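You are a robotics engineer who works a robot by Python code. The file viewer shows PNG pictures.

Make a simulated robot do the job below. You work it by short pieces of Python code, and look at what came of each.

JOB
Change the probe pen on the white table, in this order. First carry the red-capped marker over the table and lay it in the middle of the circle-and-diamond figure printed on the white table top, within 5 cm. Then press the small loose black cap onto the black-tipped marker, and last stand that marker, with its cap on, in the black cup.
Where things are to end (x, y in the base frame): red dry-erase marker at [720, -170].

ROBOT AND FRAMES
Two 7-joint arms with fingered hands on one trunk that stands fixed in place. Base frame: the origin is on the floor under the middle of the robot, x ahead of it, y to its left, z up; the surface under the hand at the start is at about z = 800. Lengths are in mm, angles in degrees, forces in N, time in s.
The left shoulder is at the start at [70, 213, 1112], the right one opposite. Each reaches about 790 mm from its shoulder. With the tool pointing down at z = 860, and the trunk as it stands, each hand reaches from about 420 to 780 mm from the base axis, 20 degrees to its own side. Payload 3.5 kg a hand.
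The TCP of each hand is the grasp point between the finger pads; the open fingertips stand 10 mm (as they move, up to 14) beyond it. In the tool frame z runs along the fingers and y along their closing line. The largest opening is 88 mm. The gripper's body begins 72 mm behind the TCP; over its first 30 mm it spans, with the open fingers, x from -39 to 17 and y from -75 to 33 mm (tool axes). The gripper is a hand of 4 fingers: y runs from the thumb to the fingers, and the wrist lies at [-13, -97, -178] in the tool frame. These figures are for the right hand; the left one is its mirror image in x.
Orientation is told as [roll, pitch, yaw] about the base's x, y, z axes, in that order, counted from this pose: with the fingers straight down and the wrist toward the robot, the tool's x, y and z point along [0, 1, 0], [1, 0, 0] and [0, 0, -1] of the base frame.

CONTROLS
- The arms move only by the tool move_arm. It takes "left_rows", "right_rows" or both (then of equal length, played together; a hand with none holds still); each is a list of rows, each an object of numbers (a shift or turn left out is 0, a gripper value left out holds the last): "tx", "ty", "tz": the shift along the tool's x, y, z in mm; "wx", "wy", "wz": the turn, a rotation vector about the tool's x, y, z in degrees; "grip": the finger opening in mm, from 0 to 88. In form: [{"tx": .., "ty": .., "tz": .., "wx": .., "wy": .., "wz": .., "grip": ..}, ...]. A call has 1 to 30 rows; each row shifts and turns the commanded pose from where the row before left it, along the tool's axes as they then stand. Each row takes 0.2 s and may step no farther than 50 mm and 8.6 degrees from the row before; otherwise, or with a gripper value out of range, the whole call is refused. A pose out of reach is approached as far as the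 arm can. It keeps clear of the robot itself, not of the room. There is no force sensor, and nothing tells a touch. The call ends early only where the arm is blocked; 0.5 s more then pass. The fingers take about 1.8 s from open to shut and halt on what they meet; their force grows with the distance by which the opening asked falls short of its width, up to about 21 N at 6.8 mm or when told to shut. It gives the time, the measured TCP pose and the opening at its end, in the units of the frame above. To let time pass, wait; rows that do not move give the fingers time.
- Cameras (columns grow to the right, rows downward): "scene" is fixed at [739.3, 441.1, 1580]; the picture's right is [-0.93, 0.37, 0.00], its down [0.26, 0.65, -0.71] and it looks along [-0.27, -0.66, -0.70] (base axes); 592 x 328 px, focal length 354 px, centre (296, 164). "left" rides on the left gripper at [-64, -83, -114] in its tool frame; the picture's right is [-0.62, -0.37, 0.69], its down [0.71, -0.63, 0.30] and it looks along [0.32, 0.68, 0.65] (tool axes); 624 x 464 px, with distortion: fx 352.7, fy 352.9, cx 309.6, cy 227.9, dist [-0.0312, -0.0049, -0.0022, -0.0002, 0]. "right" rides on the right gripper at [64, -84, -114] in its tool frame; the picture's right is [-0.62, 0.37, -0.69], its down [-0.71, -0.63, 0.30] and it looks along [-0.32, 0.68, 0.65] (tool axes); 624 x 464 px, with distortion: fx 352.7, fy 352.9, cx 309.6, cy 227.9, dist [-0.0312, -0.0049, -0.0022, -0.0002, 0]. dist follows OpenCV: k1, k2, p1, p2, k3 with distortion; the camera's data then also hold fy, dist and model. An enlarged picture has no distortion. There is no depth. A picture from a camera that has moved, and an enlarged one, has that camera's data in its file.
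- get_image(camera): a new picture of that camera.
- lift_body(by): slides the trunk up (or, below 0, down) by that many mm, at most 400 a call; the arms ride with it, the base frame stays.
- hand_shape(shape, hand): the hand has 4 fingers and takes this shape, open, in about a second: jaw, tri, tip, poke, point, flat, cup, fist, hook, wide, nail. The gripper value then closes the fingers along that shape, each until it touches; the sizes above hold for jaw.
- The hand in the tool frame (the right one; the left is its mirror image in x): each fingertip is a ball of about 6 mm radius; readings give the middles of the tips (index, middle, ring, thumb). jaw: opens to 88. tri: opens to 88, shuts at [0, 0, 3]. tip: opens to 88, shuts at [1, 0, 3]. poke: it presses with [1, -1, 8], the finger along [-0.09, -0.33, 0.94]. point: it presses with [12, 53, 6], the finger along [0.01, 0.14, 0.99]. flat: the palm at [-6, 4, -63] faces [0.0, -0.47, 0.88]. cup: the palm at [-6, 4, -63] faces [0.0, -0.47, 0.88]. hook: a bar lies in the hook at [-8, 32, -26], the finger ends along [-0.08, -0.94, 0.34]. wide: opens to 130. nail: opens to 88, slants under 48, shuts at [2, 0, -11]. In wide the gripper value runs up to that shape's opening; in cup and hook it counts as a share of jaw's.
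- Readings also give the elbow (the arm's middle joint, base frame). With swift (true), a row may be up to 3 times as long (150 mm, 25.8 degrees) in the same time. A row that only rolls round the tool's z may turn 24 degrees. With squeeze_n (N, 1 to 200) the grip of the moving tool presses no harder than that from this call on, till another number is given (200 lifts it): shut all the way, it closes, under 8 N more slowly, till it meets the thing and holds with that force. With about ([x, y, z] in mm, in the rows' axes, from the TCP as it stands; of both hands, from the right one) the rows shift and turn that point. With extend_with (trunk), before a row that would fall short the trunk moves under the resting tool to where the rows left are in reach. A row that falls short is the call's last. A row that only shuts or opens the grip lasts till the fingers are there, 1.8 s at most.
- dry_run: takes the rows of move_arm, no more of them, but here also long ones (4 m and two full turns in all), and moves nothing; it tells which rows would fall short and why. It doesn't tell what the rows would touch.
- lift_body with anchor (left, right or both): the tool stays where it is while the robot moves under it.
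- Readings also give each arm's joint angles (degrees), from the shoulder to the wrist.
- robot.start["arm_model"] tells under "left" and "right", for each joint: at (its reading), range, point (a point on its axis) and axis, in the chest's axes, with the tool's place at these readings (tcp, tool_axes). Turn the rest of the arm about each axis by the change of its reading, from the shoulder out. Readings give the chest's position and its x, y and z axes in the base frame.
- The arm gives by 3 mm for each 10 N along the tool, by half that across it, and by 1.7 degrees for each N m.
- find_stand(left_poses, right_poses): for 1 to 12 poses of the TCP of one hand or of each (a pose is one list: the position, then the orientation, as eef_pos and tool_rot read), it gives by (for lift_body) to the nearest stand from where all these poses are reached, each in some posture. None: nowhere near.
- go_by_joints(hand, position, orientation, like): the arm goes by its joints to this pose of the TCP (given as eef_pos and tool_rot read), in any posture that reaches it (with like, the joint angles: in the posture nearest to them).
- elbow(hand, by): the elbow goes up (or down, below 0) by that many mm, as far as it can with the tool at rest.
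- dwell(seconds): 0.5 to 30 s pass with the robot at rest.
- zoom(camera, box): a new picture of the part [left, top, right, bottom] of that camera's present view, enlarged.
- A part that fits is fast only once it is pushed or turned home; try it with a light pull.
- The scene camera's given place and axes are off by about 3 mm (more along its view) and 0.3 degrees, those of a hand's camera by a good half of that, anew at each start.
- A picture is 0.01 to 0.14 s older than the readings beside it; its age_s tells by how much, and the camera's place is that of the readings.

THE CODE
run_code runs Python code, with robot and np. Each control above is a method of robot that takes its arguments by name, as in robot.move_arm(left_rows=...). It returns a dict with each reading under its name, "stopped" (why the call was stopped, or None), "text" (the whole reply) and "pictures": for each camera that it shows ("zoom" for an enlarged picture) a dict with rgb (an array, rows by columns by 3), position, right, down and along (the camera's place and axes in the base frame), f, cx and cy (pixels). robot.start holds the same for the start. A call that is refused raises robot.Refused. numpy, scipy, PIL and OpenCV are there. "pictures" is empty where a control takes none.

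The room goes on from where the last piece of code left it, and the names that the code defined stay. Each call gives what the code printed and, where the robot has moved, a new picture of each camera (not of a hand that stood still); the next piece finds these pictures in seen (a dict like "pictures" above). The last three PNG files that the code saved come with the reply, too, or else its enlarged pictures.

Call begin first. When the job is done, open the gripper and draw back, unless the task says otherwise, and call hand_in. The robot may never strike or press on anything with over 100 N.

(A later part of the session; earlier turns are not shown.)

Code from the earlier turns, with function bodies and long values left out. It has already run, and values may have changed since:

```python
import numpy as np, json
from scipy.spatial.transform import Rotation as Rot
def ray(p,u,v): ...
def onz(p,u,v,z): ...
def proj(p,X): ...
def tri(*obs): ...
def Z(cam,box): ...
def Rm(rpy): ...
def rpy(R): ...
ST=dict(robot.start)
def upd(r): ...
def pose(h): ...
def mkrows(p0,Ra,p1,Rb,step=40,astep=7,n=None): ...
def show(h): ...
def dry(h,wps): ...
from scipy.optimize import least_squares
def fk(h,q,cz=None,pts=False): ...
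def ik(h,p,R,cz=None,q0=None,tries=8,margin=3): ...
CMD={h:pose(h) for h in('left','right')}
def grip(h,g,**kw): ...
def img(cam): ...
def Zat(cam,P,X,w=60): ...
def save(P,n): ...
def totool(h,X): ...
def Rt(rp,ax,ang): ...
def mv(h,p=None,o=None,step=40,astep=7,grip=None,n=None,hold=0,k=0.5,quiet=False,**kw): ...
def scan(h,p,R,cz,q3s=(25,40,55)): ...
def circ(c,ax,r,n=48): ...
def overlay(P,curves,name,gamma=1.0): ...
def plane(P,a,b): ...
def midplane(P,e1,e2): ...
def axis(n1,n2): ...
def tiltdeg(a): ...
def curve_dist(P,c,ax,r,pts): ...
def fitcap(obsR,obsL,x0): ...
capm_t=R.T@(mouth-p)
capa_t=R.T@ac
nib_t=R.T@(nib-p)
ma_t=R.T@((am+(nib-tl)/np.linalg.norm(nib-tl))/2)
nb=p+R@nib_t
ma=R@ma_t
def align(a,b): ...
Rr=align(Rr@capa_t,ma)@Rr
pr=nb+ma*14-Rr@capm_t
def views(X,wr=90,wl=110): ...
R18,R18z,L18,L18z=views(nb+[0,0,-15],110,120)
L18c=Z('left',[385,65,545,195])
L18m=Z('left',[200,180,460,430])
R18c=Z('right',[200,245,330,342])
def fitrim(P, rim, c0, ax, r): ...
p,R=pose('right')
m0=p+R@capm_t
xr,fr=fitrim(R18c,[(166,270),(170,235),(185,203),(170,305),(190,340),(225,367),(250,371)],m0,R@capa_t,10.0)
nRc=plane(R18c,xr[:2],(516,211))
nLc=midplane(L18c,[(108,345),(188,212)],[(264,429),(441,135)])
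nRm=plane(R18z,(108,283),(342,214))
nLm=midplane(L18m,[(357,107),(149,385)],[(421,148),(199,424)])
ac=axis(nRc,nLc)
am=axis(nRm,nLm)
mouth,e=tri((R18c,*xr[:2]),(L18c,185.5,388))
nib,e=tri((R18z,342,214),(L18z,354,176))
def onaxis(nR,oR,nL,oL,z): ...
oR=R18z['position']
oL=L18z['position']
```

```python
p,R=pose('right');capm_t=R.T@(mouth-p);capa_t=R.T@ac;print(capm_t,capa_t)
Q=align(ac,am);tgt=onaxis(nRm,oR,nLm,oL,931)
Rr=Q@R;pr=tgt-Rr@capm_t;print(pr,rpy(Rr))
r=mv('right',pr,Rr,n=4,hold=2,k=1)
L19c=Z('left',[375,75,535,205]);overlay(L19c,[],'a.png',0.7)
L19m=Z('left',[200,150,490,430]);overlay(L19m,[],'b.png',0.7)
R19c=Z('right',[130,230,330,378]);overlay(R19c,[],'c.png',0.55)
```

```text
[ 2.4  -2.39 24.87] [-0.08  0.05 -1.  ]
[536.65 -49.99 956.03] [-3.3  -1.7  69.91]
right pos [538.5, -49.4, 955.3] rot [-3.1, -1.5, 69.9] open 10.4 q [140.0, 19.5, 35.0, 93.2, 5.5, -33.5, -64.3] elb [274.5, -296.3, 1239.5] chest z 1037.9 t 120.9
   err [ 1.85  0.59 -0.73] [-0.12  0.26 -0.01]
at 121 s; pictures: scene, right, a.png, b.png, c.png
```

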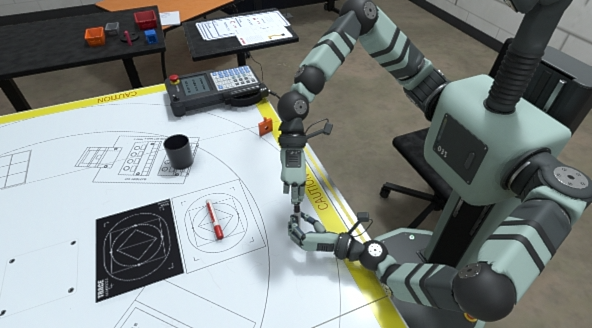

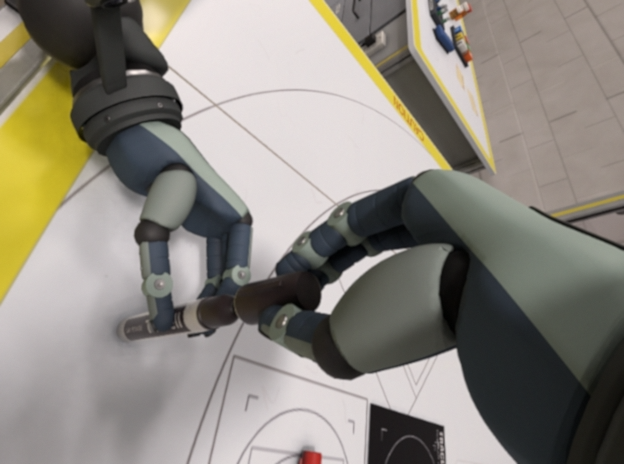

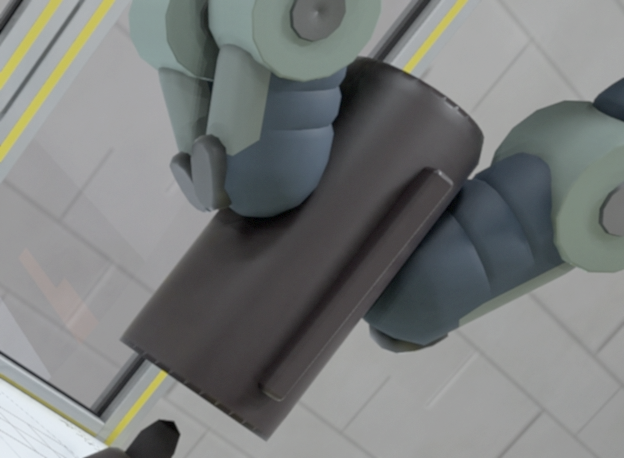

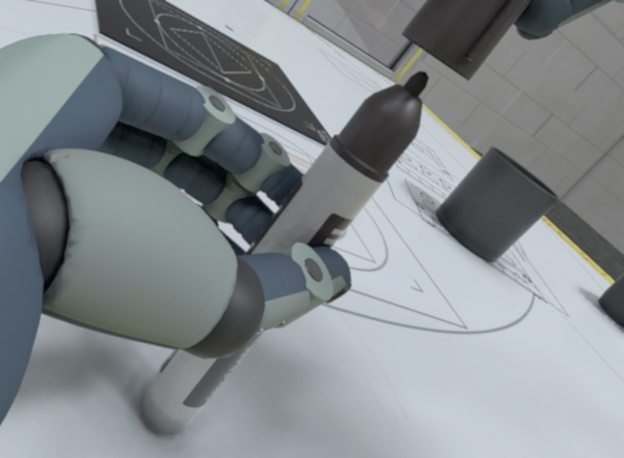

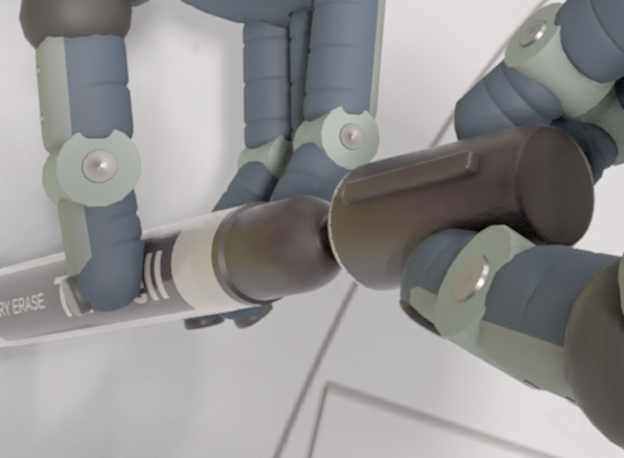

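```python
p,R=pose('right');m0=p+R@capm_t
xr,fr=fitrim(R19c,[(328,226),(331,201),(342,180),(331,250),(344,272),(366,287),(385,290)],m0,R@capa_t,10.0);print(xr,fr)
nRc=plane(R19c,xr[:2],(556,187));nLc=midplane(L19c,[(120,341),(216,212)],[(267,440),(474,167)])
nRm=midplane(R19c,[(0,267),(230,209)],[(0,348),(240,306)]);nLm=midplane(L19m,[(326,146),(142,392)],[(381,183),(186,425)])
ac=axis(nRc,nLc);am=axis(nRm,nLm);print('cap',tiltdeg(ac),'marker',tiltdeg(am))
mouth,e=tri((R19c,*xr[:2]),(L19c,193.5,390.5));print('mouth',mouth,e)
oR=R19c['position'];oL=L19c['position']
for z in (mouth[2],900): print(z,'cap',onaxis(nRc,oR,nLc,oL,z),'marker',onaxis(nRm,oR,nLm,oL,z))
o,d=ray(L19m,360,158);sh=onaxis(nRm,oR,nLm,oL,899);t=np.linalg.norm(sh-o);print('shoulder',o+d*t)
```

```text
[378.02 226.11 177.57] [0.24 0.38 0.73 1.27 0.35 1.02 0.23 1.26]
cap [2.52 0.9 ] marker [1.86 0.3 ]
mouth [535.85 -51.33 931.08] [0.2, 0.2]
931.0822156134011 cap [535.75 -51.32 931.08] marker [535.52 -51.54 931.08]
900 cap [534.39 -51.81 900.  ] marker [534.51 -51.7  900.  ]
shoulder [534.4  -52.12 899.93]
at 121 s; pictures: none, as the robot has not moved
```

```python
def down(d,step=3,hold=1):
    return mv('right',CMD['right'][0]-am*d,None,step=step,hold=hold,k=0)
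down(15)
a=Z('left',[330,110,530,290]);overlay(a,[],'a.png',0.7)
down(8,2)
a=Z('left',[330,110,530,290]);overlay(a,[],'b.png',0.7)
a=Z('right',[130,230,330,378]);overlay(a,[],'c.png',0.55)
print(ST['left_eef_pos'],ST['left_tool_rot'],ST['right_fingertips'])
```

```text
right pos [534.8, -50.2, 939.2] rot [-3.1, -1.5, 69.9] open 10.4 q [138.8, 19.6, 34.4, 94.5, 4.9, -31.4, -65.0] elb [276.8, -298.2, 1236.0] chest z 1037.9 t 122.2
   err [-1.37 -0.13 -1.84] [-0.12  0.26 -0.01]
right pos [535.2, -49.2, 931.3] rot [-3.1, -1.4, 70.0] open 10.3 q [138.0, 19.5, 34.2, 94.9, 4.6, -30.3, -65.3] elb [276.0, -296.5, 1231.5] chest z 1037.9 t 123.3
   err [-0.71  0.91 -1.74] [-0.22  0.29  0.09]
[534.8, -49.6, 871.3] [-87.8, -4.5, 10.0] [[6.4, 11.2, 3.8], [-6.9, 10.0, 2.9], [-21.5, -4.3, -55.1], [0.2, -13.0, 2.1]]
at 123 s; pictures: scene, right, a.png, b.png, c.png
```

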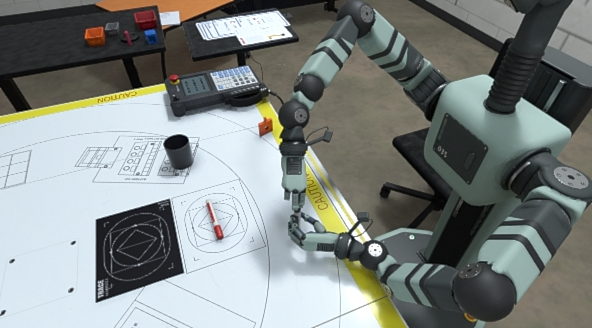

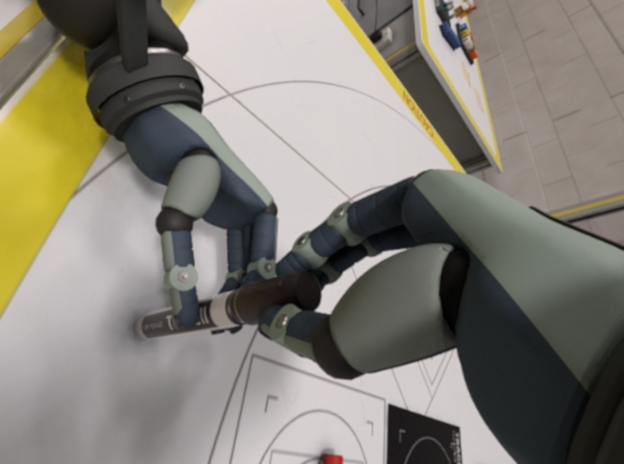

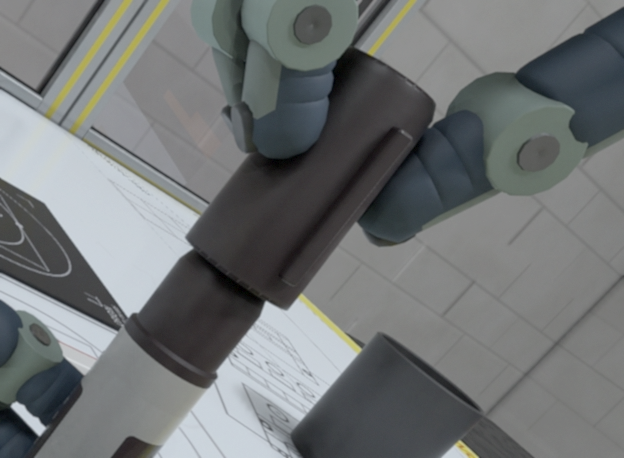

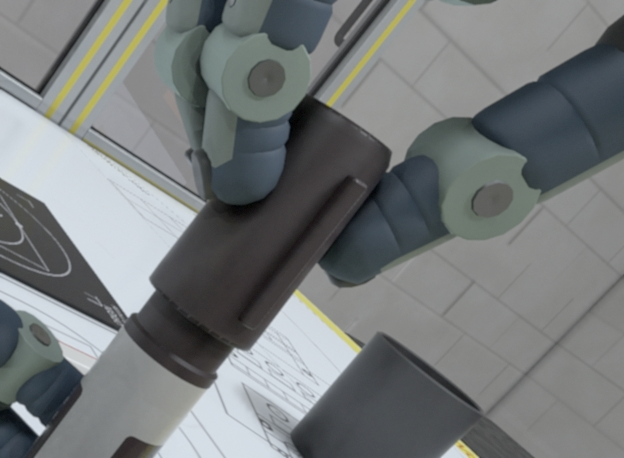

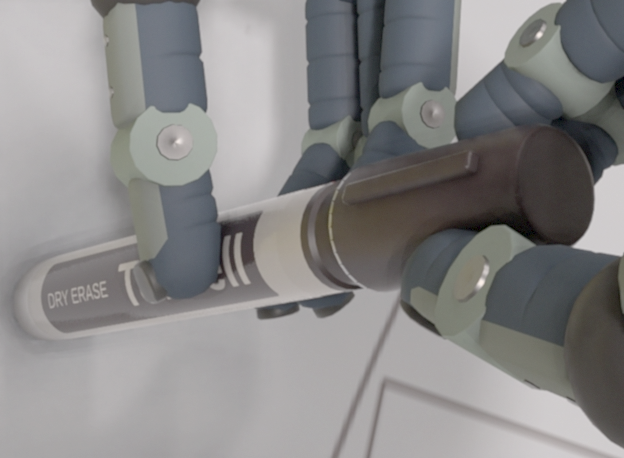

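```python
for i,d in enumerate((5,3,3)):
    down(d,1.5,2)
    a=Z('left',[320,130,500,300]);overlay(a,[],'abc'[i]+'.png',0.7)
    print(ST['left_eef_pos'],ST['left_tool_rot'],ST['right_fingertips'])
```

```text
right pos [534.6, -49.9, 927.7] rot [-3.1, -1.5, 69.9] open 10.1 q [137.6, 19.6, 33.9, 95.1, 4.4, -29.7, -65.6] elb [276.3, -295.4, 1232.0] chest z 1037.9 t 124.6
   err [-1.14  0.23 -0.35] [-0.12  0.26 -0.01]
[534.7, -49.8, 871.4] [-87.8, -4.5, 10.0] [[6.4, 11.2, 3.8], [-6.9, 10.0, 2.9], [-21.5, -4.3, -55.1], [0.2, -13.0, 2.1]]
right pos [534.5, -49.9, 927.0] rot [-3.1, -1.5, 69.9] open 9.8 q [137.4, 19.6, 33.8, 95.3, 4.3, -29.4, -65.7] elb [277.8, -296.0, 1232.5] chest z 1038.0 t 125.5
   err [-1.15  0.25  1.95] [-0.12  0.26 -0.01]
[534.4, -49.7, 871.4] [-87.8, -4.5, 10.0] [[7.4, 11.0, 2.6], [-6.9, 10.0, 2.9], [-21.5, -4.3, -55.1], [0.2, -11.4, 2.0]]
right pos [535.3, -49.2, 924.4] rot [-3.2, -1.7, 69.9] open 9.8 q [137.3, 19.6, 33.8, 95.3, 4.1, -29.1, -65.8] elb [278.9, -297.3, 1232.0] chest z 1039.1 t 126.4
   err [-0.25  0.96  2.35] [ 0.03  0.09 -0.01]
[533.3, -50.0, 870.4] [-87.8, -4.5, 10.0] [[7.4, 11.0, 2.6], [-6.9, 10.0, 2.9], [-21.5, -4.3, -55.1], [0.2, -11.4, 2.0]]
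at 126 s; pictures: scene, right, a.png, b.png, c.png
```

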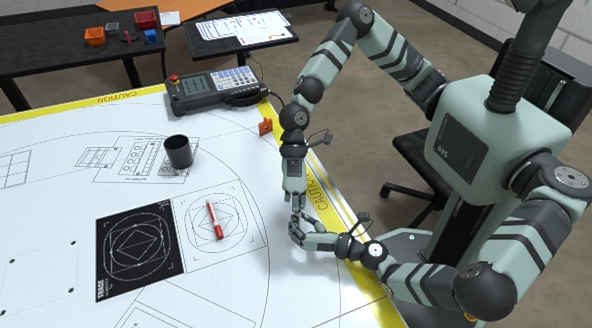

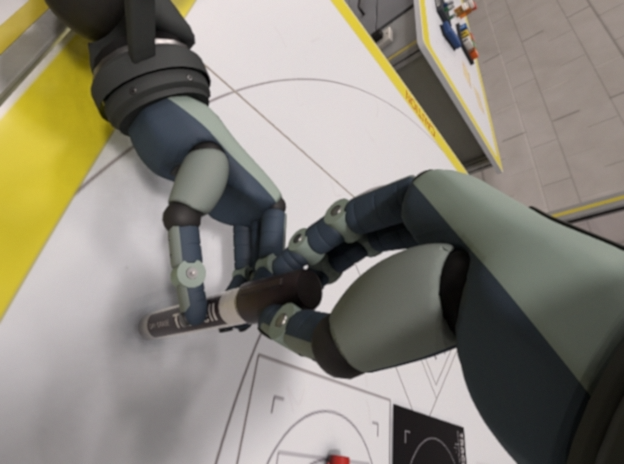

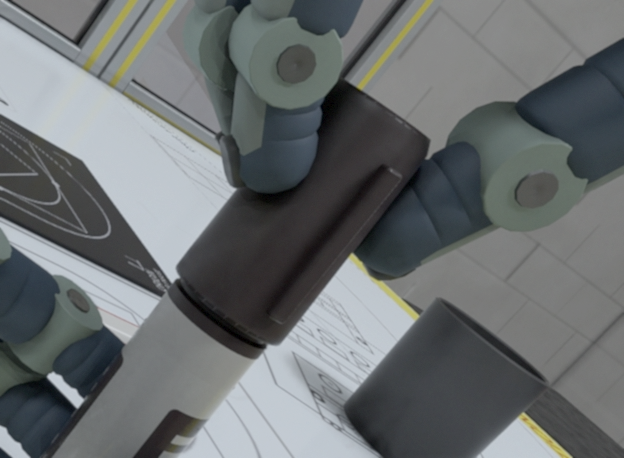

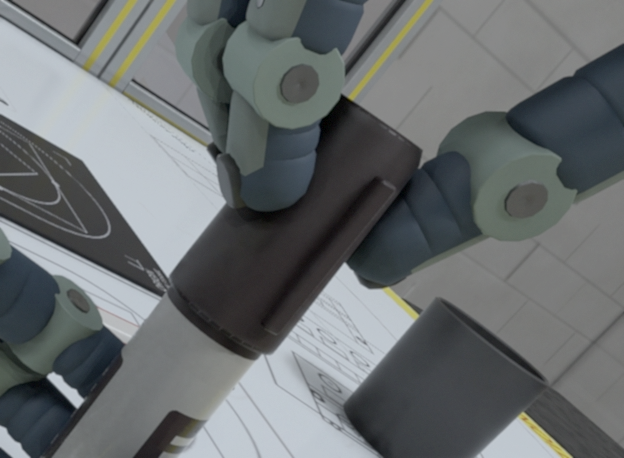

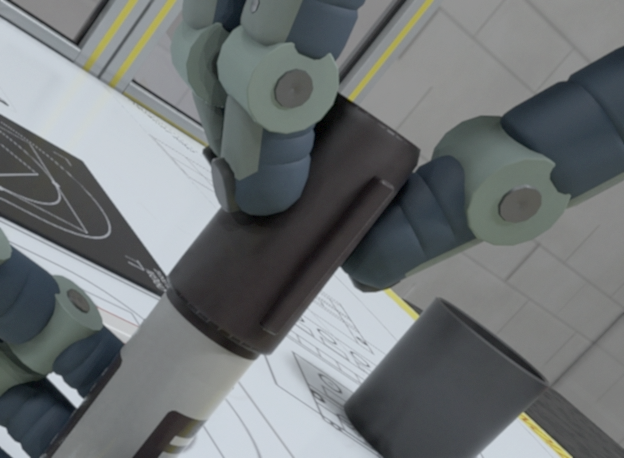

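```python
for i,d in enumerate((3,2.5)):
    down(d,1.5,2)
    a=Z('left',[320,130,500,300]);overlay(a,[],'abc'[i]+'.png',0.7)
    print(ST['left_eef_pos'],ST['left_tool_rot'],ST['right_fingertips'])
down(-6,2,2)
a=Z('left',[320,130,500,300]);overlay(a,[],'c.png',0.7)
```

```text
right pos [534.4, -48.7, 925.2] rot [-3.4, -1.8, 69.9] open 9.9 q [137.1, 19.6, 33.7, 95.4, 3.9, -28.7, -65.9] elb [279.6, -296.0, 1229.6] chest z 1039.1 t 127.3
   err [-1.05  1.48  6.15] [ 0.06 -0.13 -0.02]
[533.2, -49.9, 870.4] [-87.8, -4.5, 10.0] [[7.4, 11.0, 2.6], [-6.9, 10.0, 2.9], [-21.5, -4.3, -55.1], [0.2, -11.4, 2.0]]
right pos [535.5, -49.9, 924.2] rot [-3.4, -1.9, 70.0] open 9.9 q [137.0, 19.6, 33.7, 95.2, 3.8, -28.9, -65.9] elb [281.0, -296.9, 1227.2] chest z 1037.9 t 128.2
   err [0.13 0.29 7.65] [ 0.15 -0.16  0.08]
[533.4, -49.8, 870.4] [-87.8, -4.5, 10.0] [[7.4, 11.0, 2.6], [-6.9, 10.0, 2.9], [-21.5, -4.3, -55.1], [0.2, -11.4, 2.0]]
right pos [535.4, -49.4, 925.1] rot [-3.2, -1.6, 70.0] open 9.7 q [137.3, 19.5, 33.7, 95.2, 4.1, -29.3, -65.7] elb [282.2, -295.3, 1228.6] chest z 1036.8 t 129.3
   err [-0.16  0.76  2.55] [-0.06  0.13  0.09]
at 129 s; pictures: scene, a.png, b.png, c.png
```

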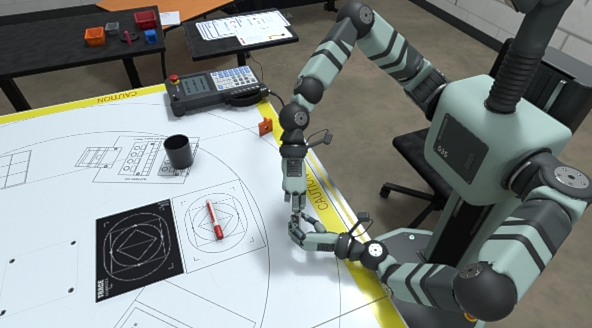

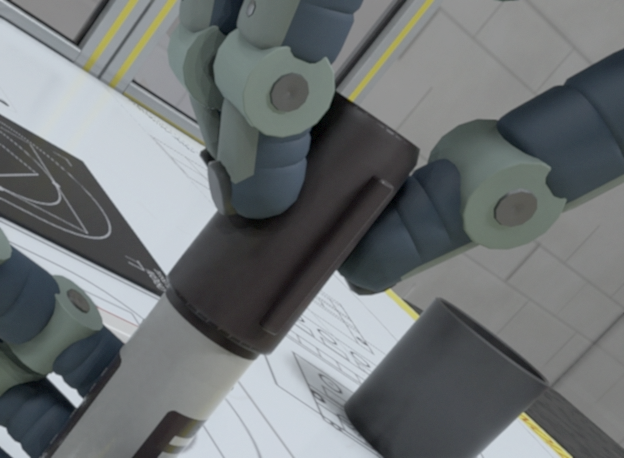

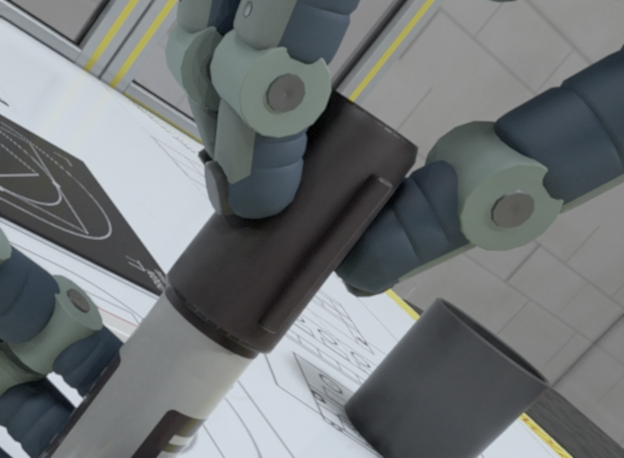

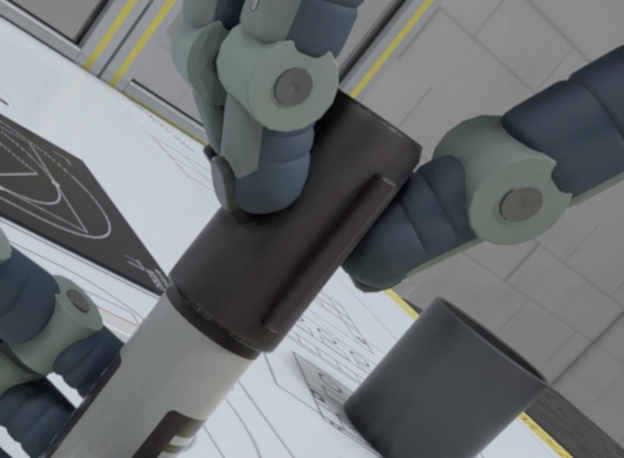

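```python
down(-3.5,2,1)
a=Z('left',[320,130,500,300]);overlay(a,[],'a.png',0.7)
down(-2,1,2)
a=Z('left',[320,130,500,300]);overlay(a,[],'b.png',0.7)
print(ST['left_eef_pos'],ST['left_tool_rot'])
down(2,1,1)
a=Z('left',[340,195,430,265]);overlay(a,[],'c.png',0.6)
```

```text
right pos [534.1, -50.4, 926.1] rot [-3.1, -1.5, 70.0] open 10.2 q [137.5, 19.5, 33.7, 95.3, 4.1, -29.4, -65.7] elb [279.4, -298.2, 1229.4] chest z 1036.8 t 130.1
   err [-1.58 -0.26  0.05] [-0.12  0.26  0.09]
right pos [535.3, -51.0, 926.7] rot [-3.1, -1.3, 70.0] open 9.7 q [137.5, 19.4, 33.7, 95.0, 4.1, -29.7, -65.6] elb [278.0, -295.4, 1232.0] chest z 1037.0 t 131.0
   err [-0.44 -0.87 -1.35] [-0.31  0.33  0.09]
[533.6, -50.4, 870.3] [-87.8, -4.3, 10.0]
right pos [534.9, -50.6, 926.6] rot [-3.2, -1.6, 70.0] open 9.7 q [137.5, 19.5, 33.7, 95.3, 4.1, -29.4, -65.6] elb [278.0, -295.4, 1232.0] chest z 1037.1 t 131.9
   err [-0.78 -0.46  0.55] [-0.06  0.13  0.09]
at 132 s; pictures: scene, a.png, b.png, c.png
```

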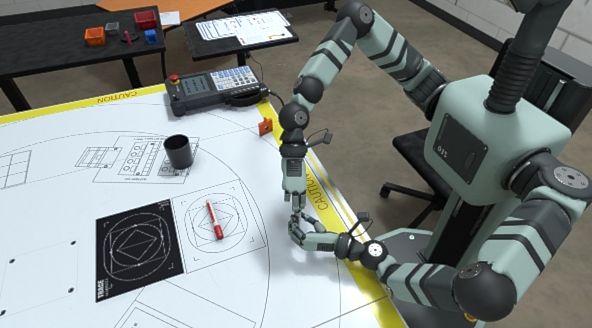

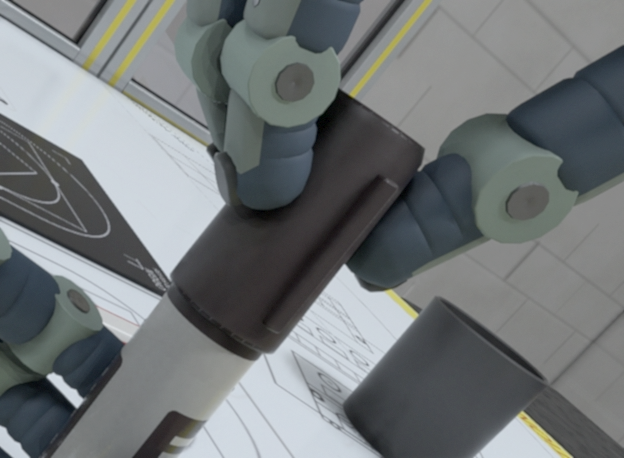

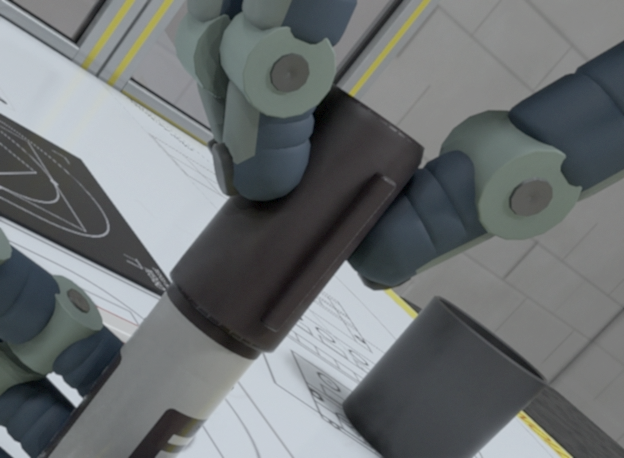

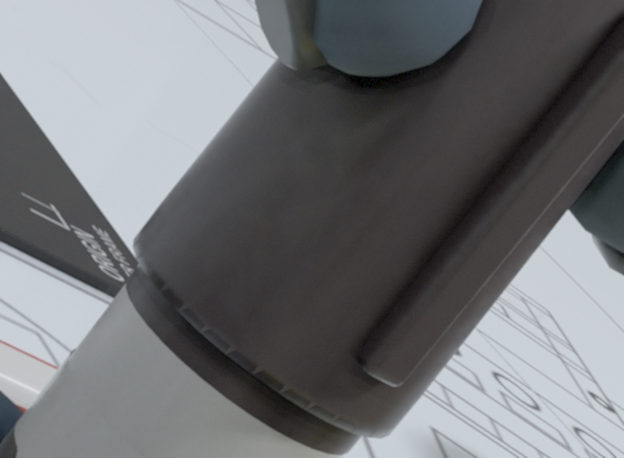

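```python
down(-4.5,1.5,2)
a=Z('left',[320,130,500,300]);overlay(a,[],'a.png',0.7)
print(ST['left_eef_pos'],ST['left_tool_rot'])
down(4,2,1)
a=Z('left',[320,130,500,300]);overlay(a,[],'b.png',0.7)
```

```text
right pos [536.4, -48.8, 928.8] rot [-3.1, -1.4, 70.0] open 9.7 q [137.7, 19.4, 33.7, 95.0, 4.2, -29.9, -65.5] elb [278.0, -295.4, 1232.0] chest z 1037.0 t 133.0
   err [ 0.58  1.32 -1.74] [-0.22  0.29  0.09]
[534.7, -49.8, 871.6] [-87.8, -4.3, 10.2]
right pos [535.8, -50.0, 926.7] rot [-3.2, -1.4, 70.0] open 9.7 q [137.6, 19.4, 33.7, 95.3, 4.0, -29.4, -65.5] elb [278.0, -295.4, 1232.0] chest z 1037.1 t 133.9
   err [0.11 0.14 0.15] [-0.25  0.2   0.09]
at 134 s; pictures: scene, a.png, b.png
```

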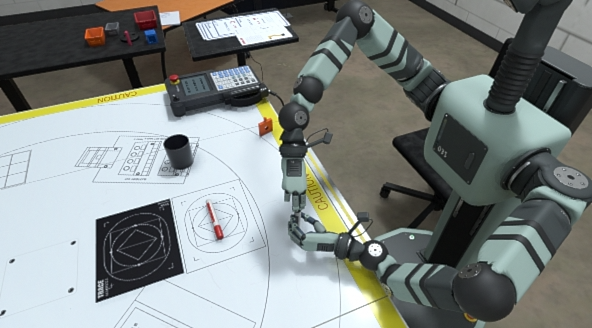

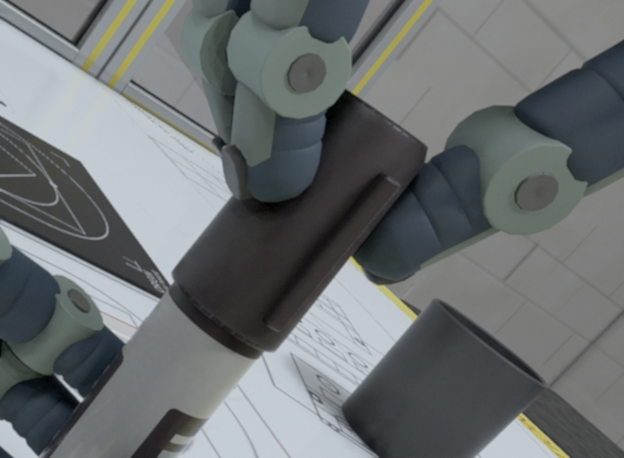

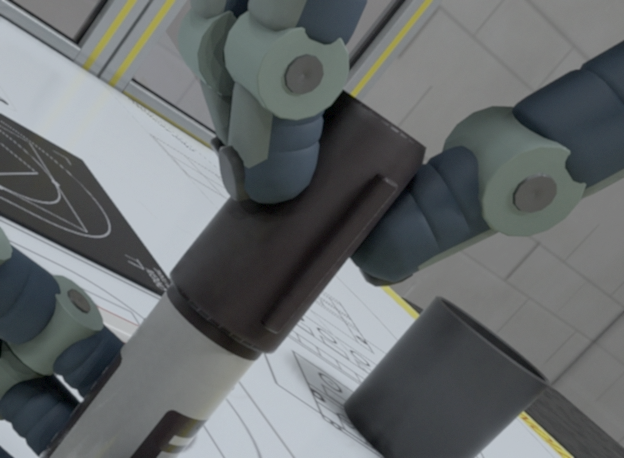

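```python
grip('left',20);grip('left',55)
down(-8,4,1)
a=Z('left',[200,100,530,430]);overlay(a,[],'a.png',0.7)
```

```text
left open 19.5 tips [[-5.3, 15.4, 3.5], [8.6, 17.0, 4.0], [23.4, 15.8, -0.1], [0.8, -18.5, 2.7]] pos [534.0, -49.3, 869.9] [-87.6, -4.2, 10.1] None
left open 56.0 tips [[-6.7, 33.4, 2.6], [9.3, 33.2, 2.3], [22.9, 33.0, 0.1], [0.0, -34.6, 3.3]] pos [534.1, -49.3, 870.1] [-87.6, -4.2, 10.1] None
right pos [535.6, -50.9, 934.6] rot [-3.1, -1.4, 70.0] open 9.4 q [138.5, 19.5, 33.9, 94.9, 4.3, -30.6, -65.0] elb [276.9, -297.1, 1235.5] chest z 1037.0 t 137.0
   err [-0.35 -0.8   0.06] [-0.22  0.29  0.09]
at 137 s; pictures: scene, right, left, a.png
```

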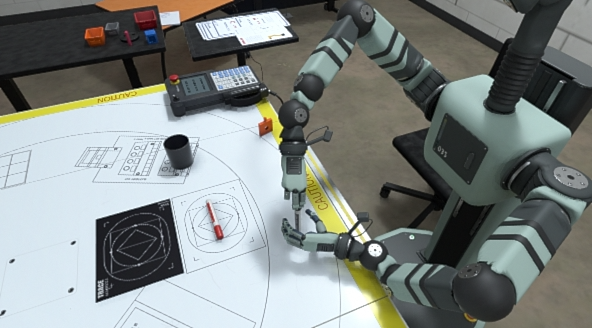

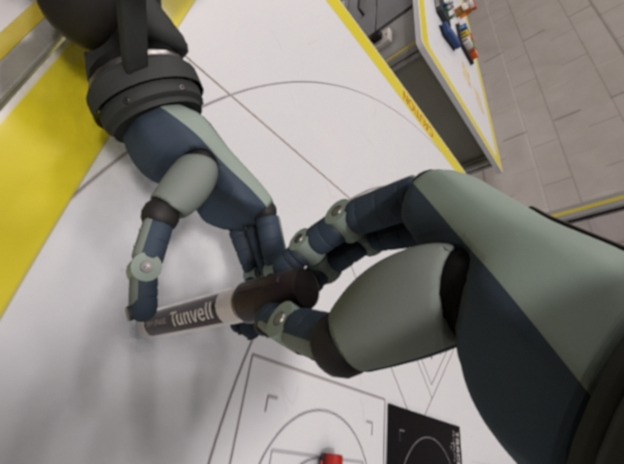

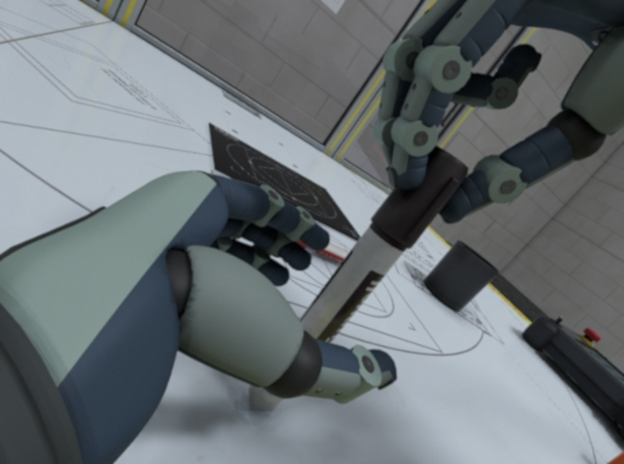

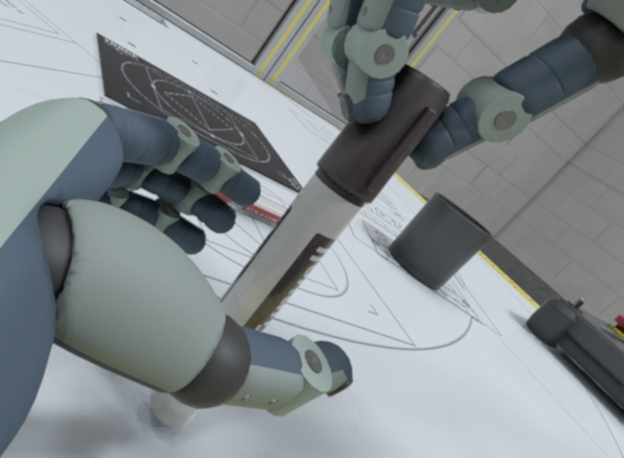

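```python
Rs=Rm([-3.2,-1.4,70]);tail_t=Rs.T@(np.array([530.4,-52.8,800])-[535.8,-50,926.7]);print(tail_t)
r=mv('right',[536,-55,1030],None,step=15)
r=mv('right',[610,-280,1035],[0,-6,20],step=18,astep=4)
r=mv('left',[520,0,930],[-87,0,10],step=15,hold=0)
r=mv('right',[660,-400,1030],[0,-16,-18],step=15,astep=4,hold=3)
R20=img('right');R20z=Zat('right',R20,[760,-430,875],120);overlay(R20z,[],'a.png',0.7)
L20=img('left');L20z=Zat('left',L20,[740,-420,920],90);overlay(L20z,[],'b.png',0.7)
Sc=img('scene');S20=Zat('scene',Sc,[740,-420,920],70);overlay(S20,[],'c.png',0.8)
```

```text
[ 11.17  -7.57 126.13]
right pos [535.5, -54.4, 1030.5] rot [-3.1, -1.9, 69.9] open 9.3 q [146.6, 19.4, 36.0, 87.7, 6.0, -44.2, -60.5] elb [247.7, -296.4, 1262.3] chest z 1037.0 t 139.1
   err [-0.5  0.6  0.5] [ 0.25  0.12 -0.01]
right pos [610.1, -280.4, 1034.3] rot [0.2, -6.1, 20.1] open 9.3 q [151.4, 32.2, 21.2, 82.6, 21.2, -31.0, -47.4] elb [218.5, -360.5, 1248.1] chest z 1037.8 t 143.2
   err [ 0.1 -0.4 -0.7] [ 0.22 -0.03  0.12]
left pos [521.5, 0.4, 929.7] rot [-87.0, -0.3, 9.8] open 56.4 q [107.7, 35.3, 33.8, 118.3, -48.4, 29.8, -8.3] elb [317.1, 373.4, 1092.6] chest z 1037.8 t 144.9
   err [ 1.5  0.4 -0.3] [ 0.05 -0.3  -0.2 ]
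right pos [660.1, -399.6, 1029.6] rot [-0.1, -16.1, -17.7] open 9.3 q [146.0, 31.1, 18.3, 75.9, 32.7, -8.0, -28.0] elb [236.6, -359.2, 1234.6] chest z 1037.5 t 147.6
   err [ 0.1  0.4 -0.4] [-0.12 -0.07  0.27]
at 148 s; pictures: scene, right, left, a.png, b.png, c.png
```

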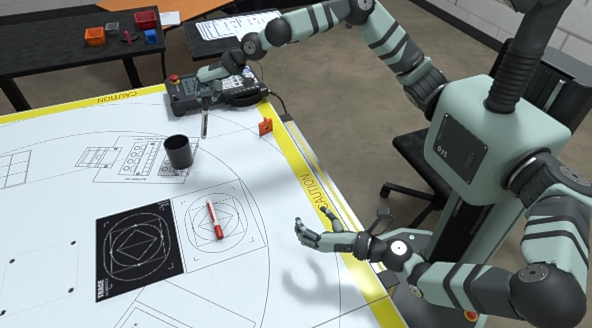

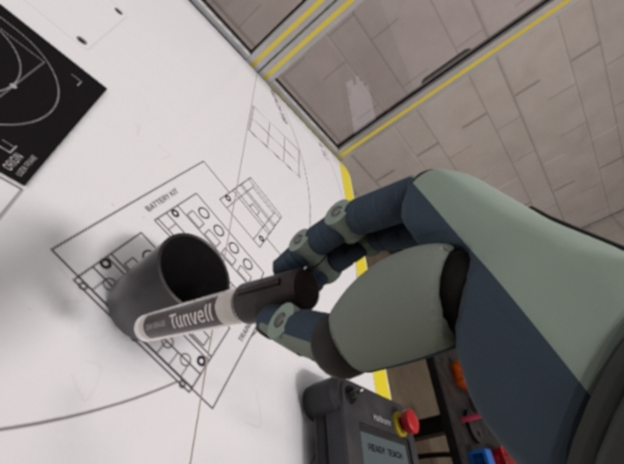

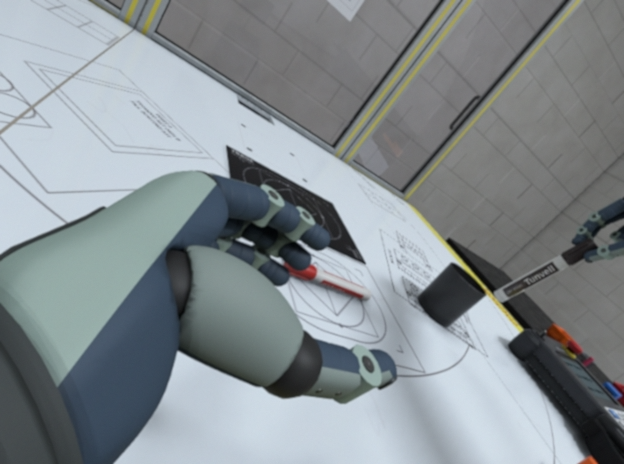

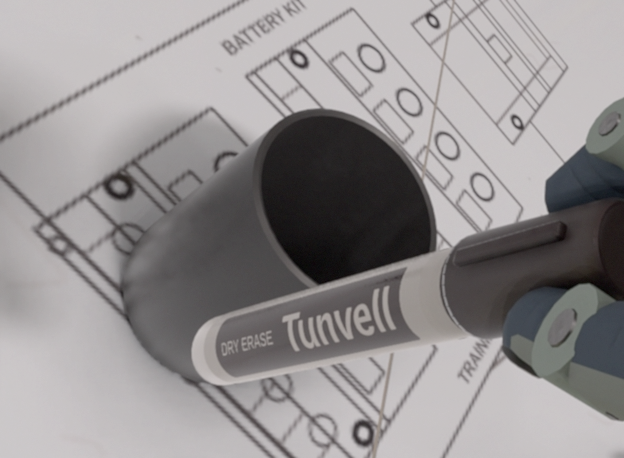

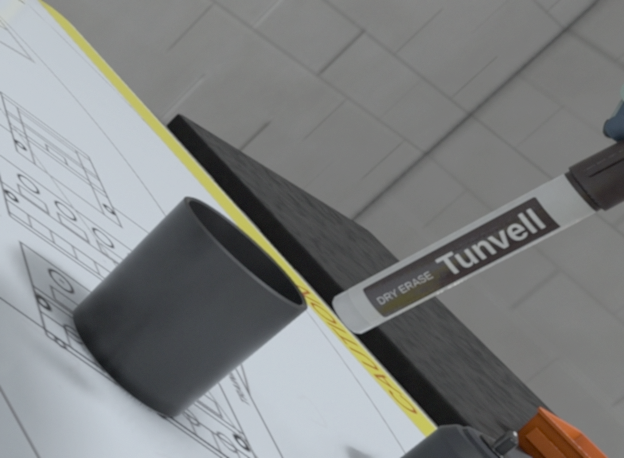

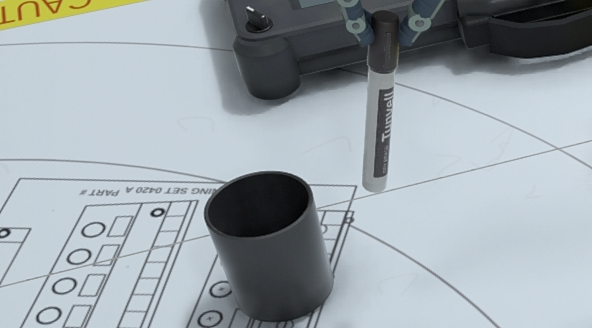

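```python
rimR=[(253,175),(258,150),(285,118),(320,109),(365,122),(410,160),(433,205),(437,235),(275,247),(305,281)]
rimL=[(186,198),(306,307)]
rimS=[(204,213),(222,186),(270,171),(300,179),(312,198),(295,222),(250,238),(215,232)]
def f(x):
    c=x[:3]
    return np.r_[curve_dist(R20z,c,[0,0,1],x[3],np.array(rimR,float)),(proj(L20z,c)-[246,252.5])*1.0,curve_dist(S20,c,[0,0,1],x[3],np.array(rimS,float))*0.15]
s=least_squares(f,[772,-437,884,37]);print(s.x,s.fun);cup=s.x[:3];cupr=s.x[3]
tl,e=tri((R20z,216,351),(L20z,345,317));print('tail',tl,e,totool('right',tl),tri((R20z,216,351),(L20z,345,317),(S20,374,185)))
sh,e=tri((R20z,470,292),(L20z,582,192));print('collar',sh,e,totool('right',sh),tiltdeg(sh-tl))
print('scene offsets', proj(S20,cup),proj(S20,tl))
overlay(R20z,[circ(cup,[0,0,1],cupr),circ([cup[0],cup[1],800],[0,0,1],cupr)],'a.png',0.7)
```

```text
[ 763.9  -432.99  889.09   37.27] [ 0.9   1.33  0.79  0.49  0.47  0.23  0.26  0.59  1.5   1.96 -2.47 -5.7
  2.04  0.6   0.74  1.78  1.74  0.57  0.68  1.94]
tail [ 684.5  -393.82  910.05] [1.3, 1.3] [ 13.14 -12.51 120.8 ] (array([ 690.12, -398.27,  906.75]), [3.5, 4.5, 4.9])
collar [ 661.43 -393.81 1004.91] [0.9, 0.9] [ 5.97 -7.32 23.58] [-13.67   0.01]
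scene offsets [271.62 198.54] [389.62 181.95]
at 148 s; pictures: a.png
```

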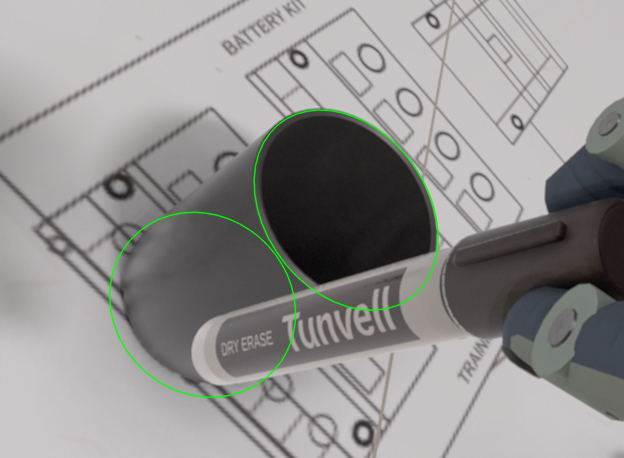

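```python
p,R=pose('right');o,d=ray(R20z,216,351)
ts=np.linspace(200,330,1301);X=o+ts[:,None]*d;T=(X-p)@R;i=np.argmin(np.abs(T[:,2]-126));tail_t=T[i];print(X[i],tail_t)
Rc=Rot.from_euler('y',-5.3,degrees=True).as_matrix()@R;print(rpy(Rc))
def tailto(X,**kw): return mv('right',np.array(X,float)-Rc@tail_t,Rc,**kw)
dry('right',[(np.array([778,-435.5,910])-Rc@tail_t,Rc),(np.array([773,-435.5,805])-Rc@tail_t,Rc)])
tailto([778,-435.5,910],step=12,astep=2,hold=2)
R21=img('right');R21z=Zat('right',R21,[768,-435,890],130);overlay(R21z,[circ([768,-435.5,885],[0,0,1],37)],'a.png',0.7)
L21z=Zat('left',L20,[760,-430,900],90);overlay(L21z,[],'b.png',0.7)
S21=Zat('scene',Sc,[750,-430,900],70);overlay(S21,[],'c.png',0.8)
```

```text
[ 688.19 -395.31  905.78] [ 12.85  -9.88 126.  ]
[  1.63 -21.14 -18.25]
every row is in reach
right fingertips at the last pose, as now bent (base frame): [[747.0, -436.0, 927.0], [742.0, -449.0, 927.0], [705.0, -454.0, 975.0], [723.0, -437.0, 920.0]]
right pos [739.8, -438.5, 1031.9] rot [1.3, -21.2, -18.3] open 9.3 q [126.6, 26.2, 19.2, 43.8, 22.7, -18.2, -29.7] elb [301.6, -333.8, 1175.1] chest z 1037.5 t 150.0
   err [1.2  1.29 1.21] [-0.31  0.04 -0.17]
at 150 s; pictures: scene, right, a.png, b.png, c.png
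```

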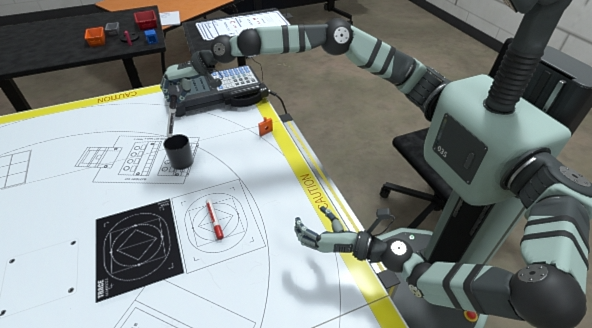

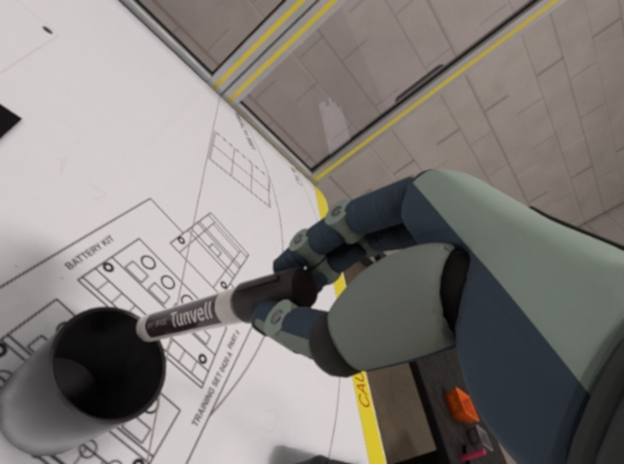

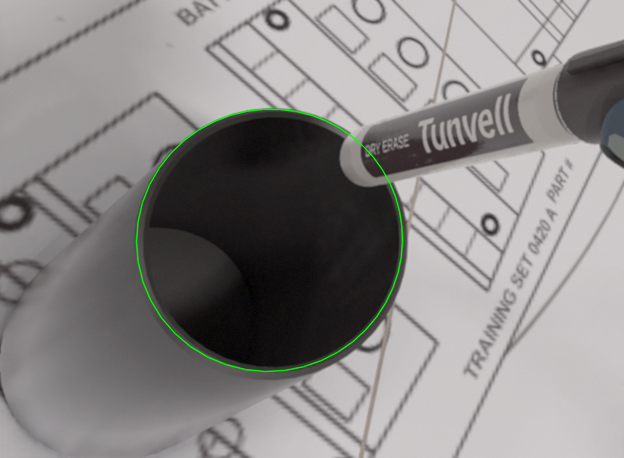

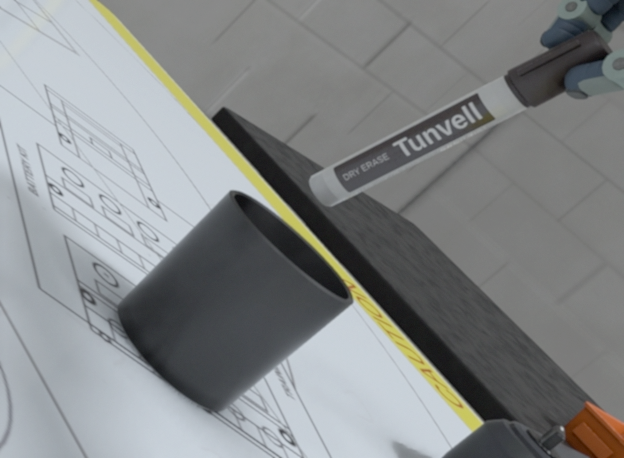

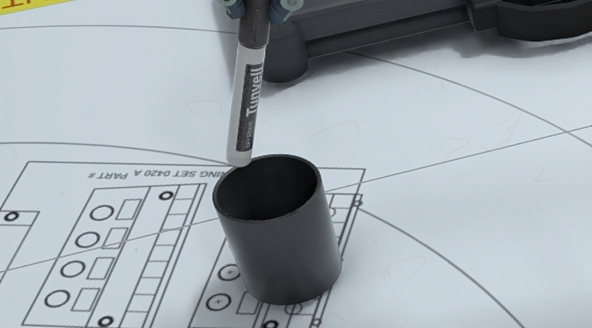

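```python
tailto([777,-436.5,850],step=10)
tailto([775,-436.5,814],step=7,hold=2)
R22=img('right');R22z=Zat('right',R22,[755,-435,885],150);overlay(R22z,[],'a.png',0.6)
L22z=Zat('left',L20,[755,-430,880],80);overlay(L22z,[],'b.png',0.7)
S22=Zat('scene',Sc,[755,-430,880],55);overlay(S22,[],'c.png',0.7)
```

```text
right pos [737.2, -440.6, 971.3] rot [1.3, -21.2, -18.3] open 9.0 q [124.4, 29.6, 19.4, 52.0, 19.3, -8.9, -28.6] elb [301.6, -350.9, 1162.9] chest z 1037.5 t 152.2
   err [-0.4   0.19  0.61] [-0.31  0.04 -0.17]
right pos [733.3, -441.7, 934.4] rot [2.0, -21.1, -18.5] open 9.4 q [121.9, 31.3, 19.5, 55.3, 16.7, -4.3, -27.9] elb [301.9, -357.6, 1150.9] chest z 1037.5 t 154.1
   err [-2.3  -0.91 -0.29] [ 0.34 -0.07 -0.11]
at 154 s; pictures: scene, right, a.png, b.png, c.png
```

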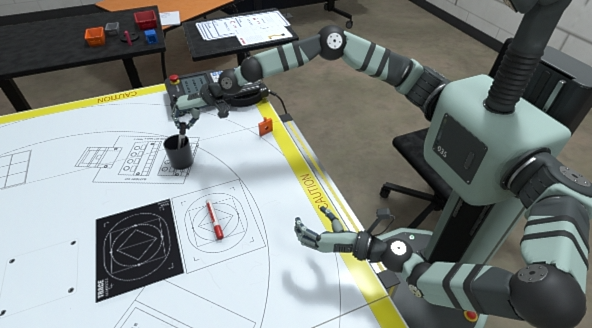

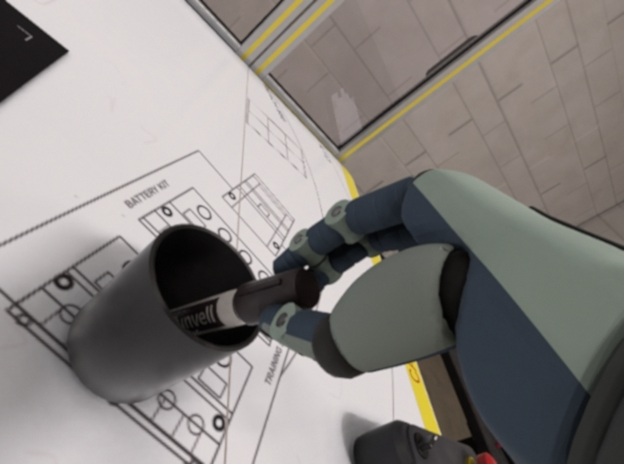

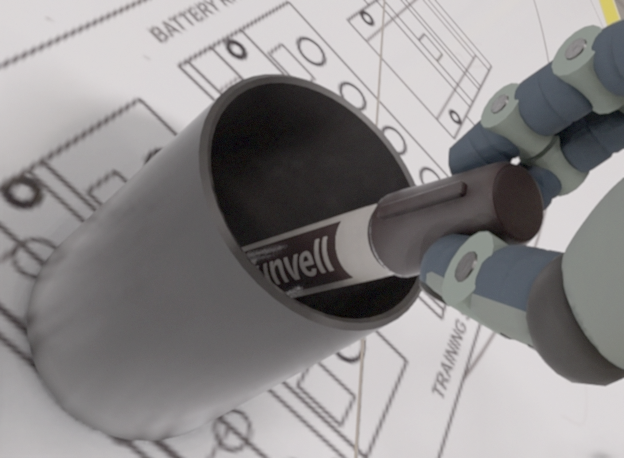

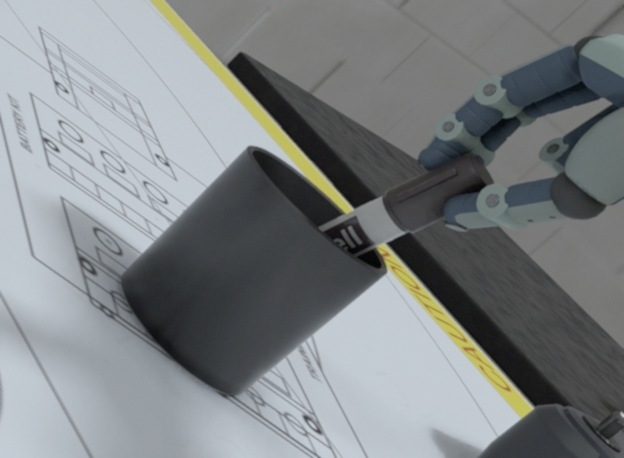

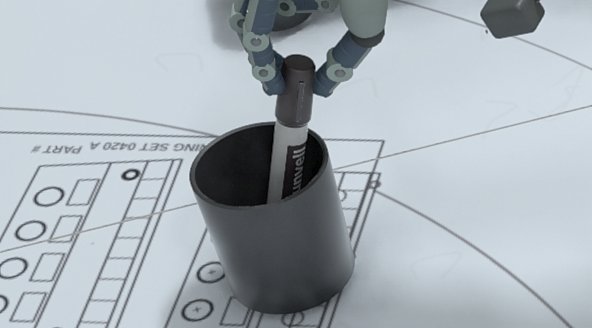

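```python
for i,z in enumerate((809,806.5,804.5)):
    tailto([774,-436.5,z],step=2.5,hold=1,k=0)
    a=Z('right',[160,240,340,374]);overlay(a,[],'abc'[i]+'.png',0.6)
```

```text
right pos [735.7, -440.5, 930.1] rot [2.0, -21.1, -18.5] open 9.4 q [121.5, 31.3, 19.5, 55.6, 16.4, -3.7, -27.7] elb [303.3, -355.2, 1151.1] chest z 1037.5 t 154.9
   err [1.1  0.29 0.41] [ 0.34 -0.07 -0.11]
right pos [734.4, -440.5, 927.5] rot [2.0, -21.2, -18.5] open 9.2 q [121.4, 31.4, 19.5, 55.8, 16.3, -3.4, -27.7] elb [305.1, -358.5, 1148.8] chest z 1037.5 t 155.4
   err [-0.2   0.29  0.31] [ 0.31 -0.17 -0.11]
right pos [734.8, -439.9, 926.3] rot [1.9, -21.3, -18.6] open 9.5 q [121.1, 31.5, 19.5, 55.8, 16.1, -3.2, -27.6] elb [305.6, -358.8, 1148.3] chest z 1037.5 t 156.2
   err [0.2  0.89 1.11] [ 0.19 -0.23 -0.25]
at 156 s; pictures: scene, right, a.png, b.png, c.png
```

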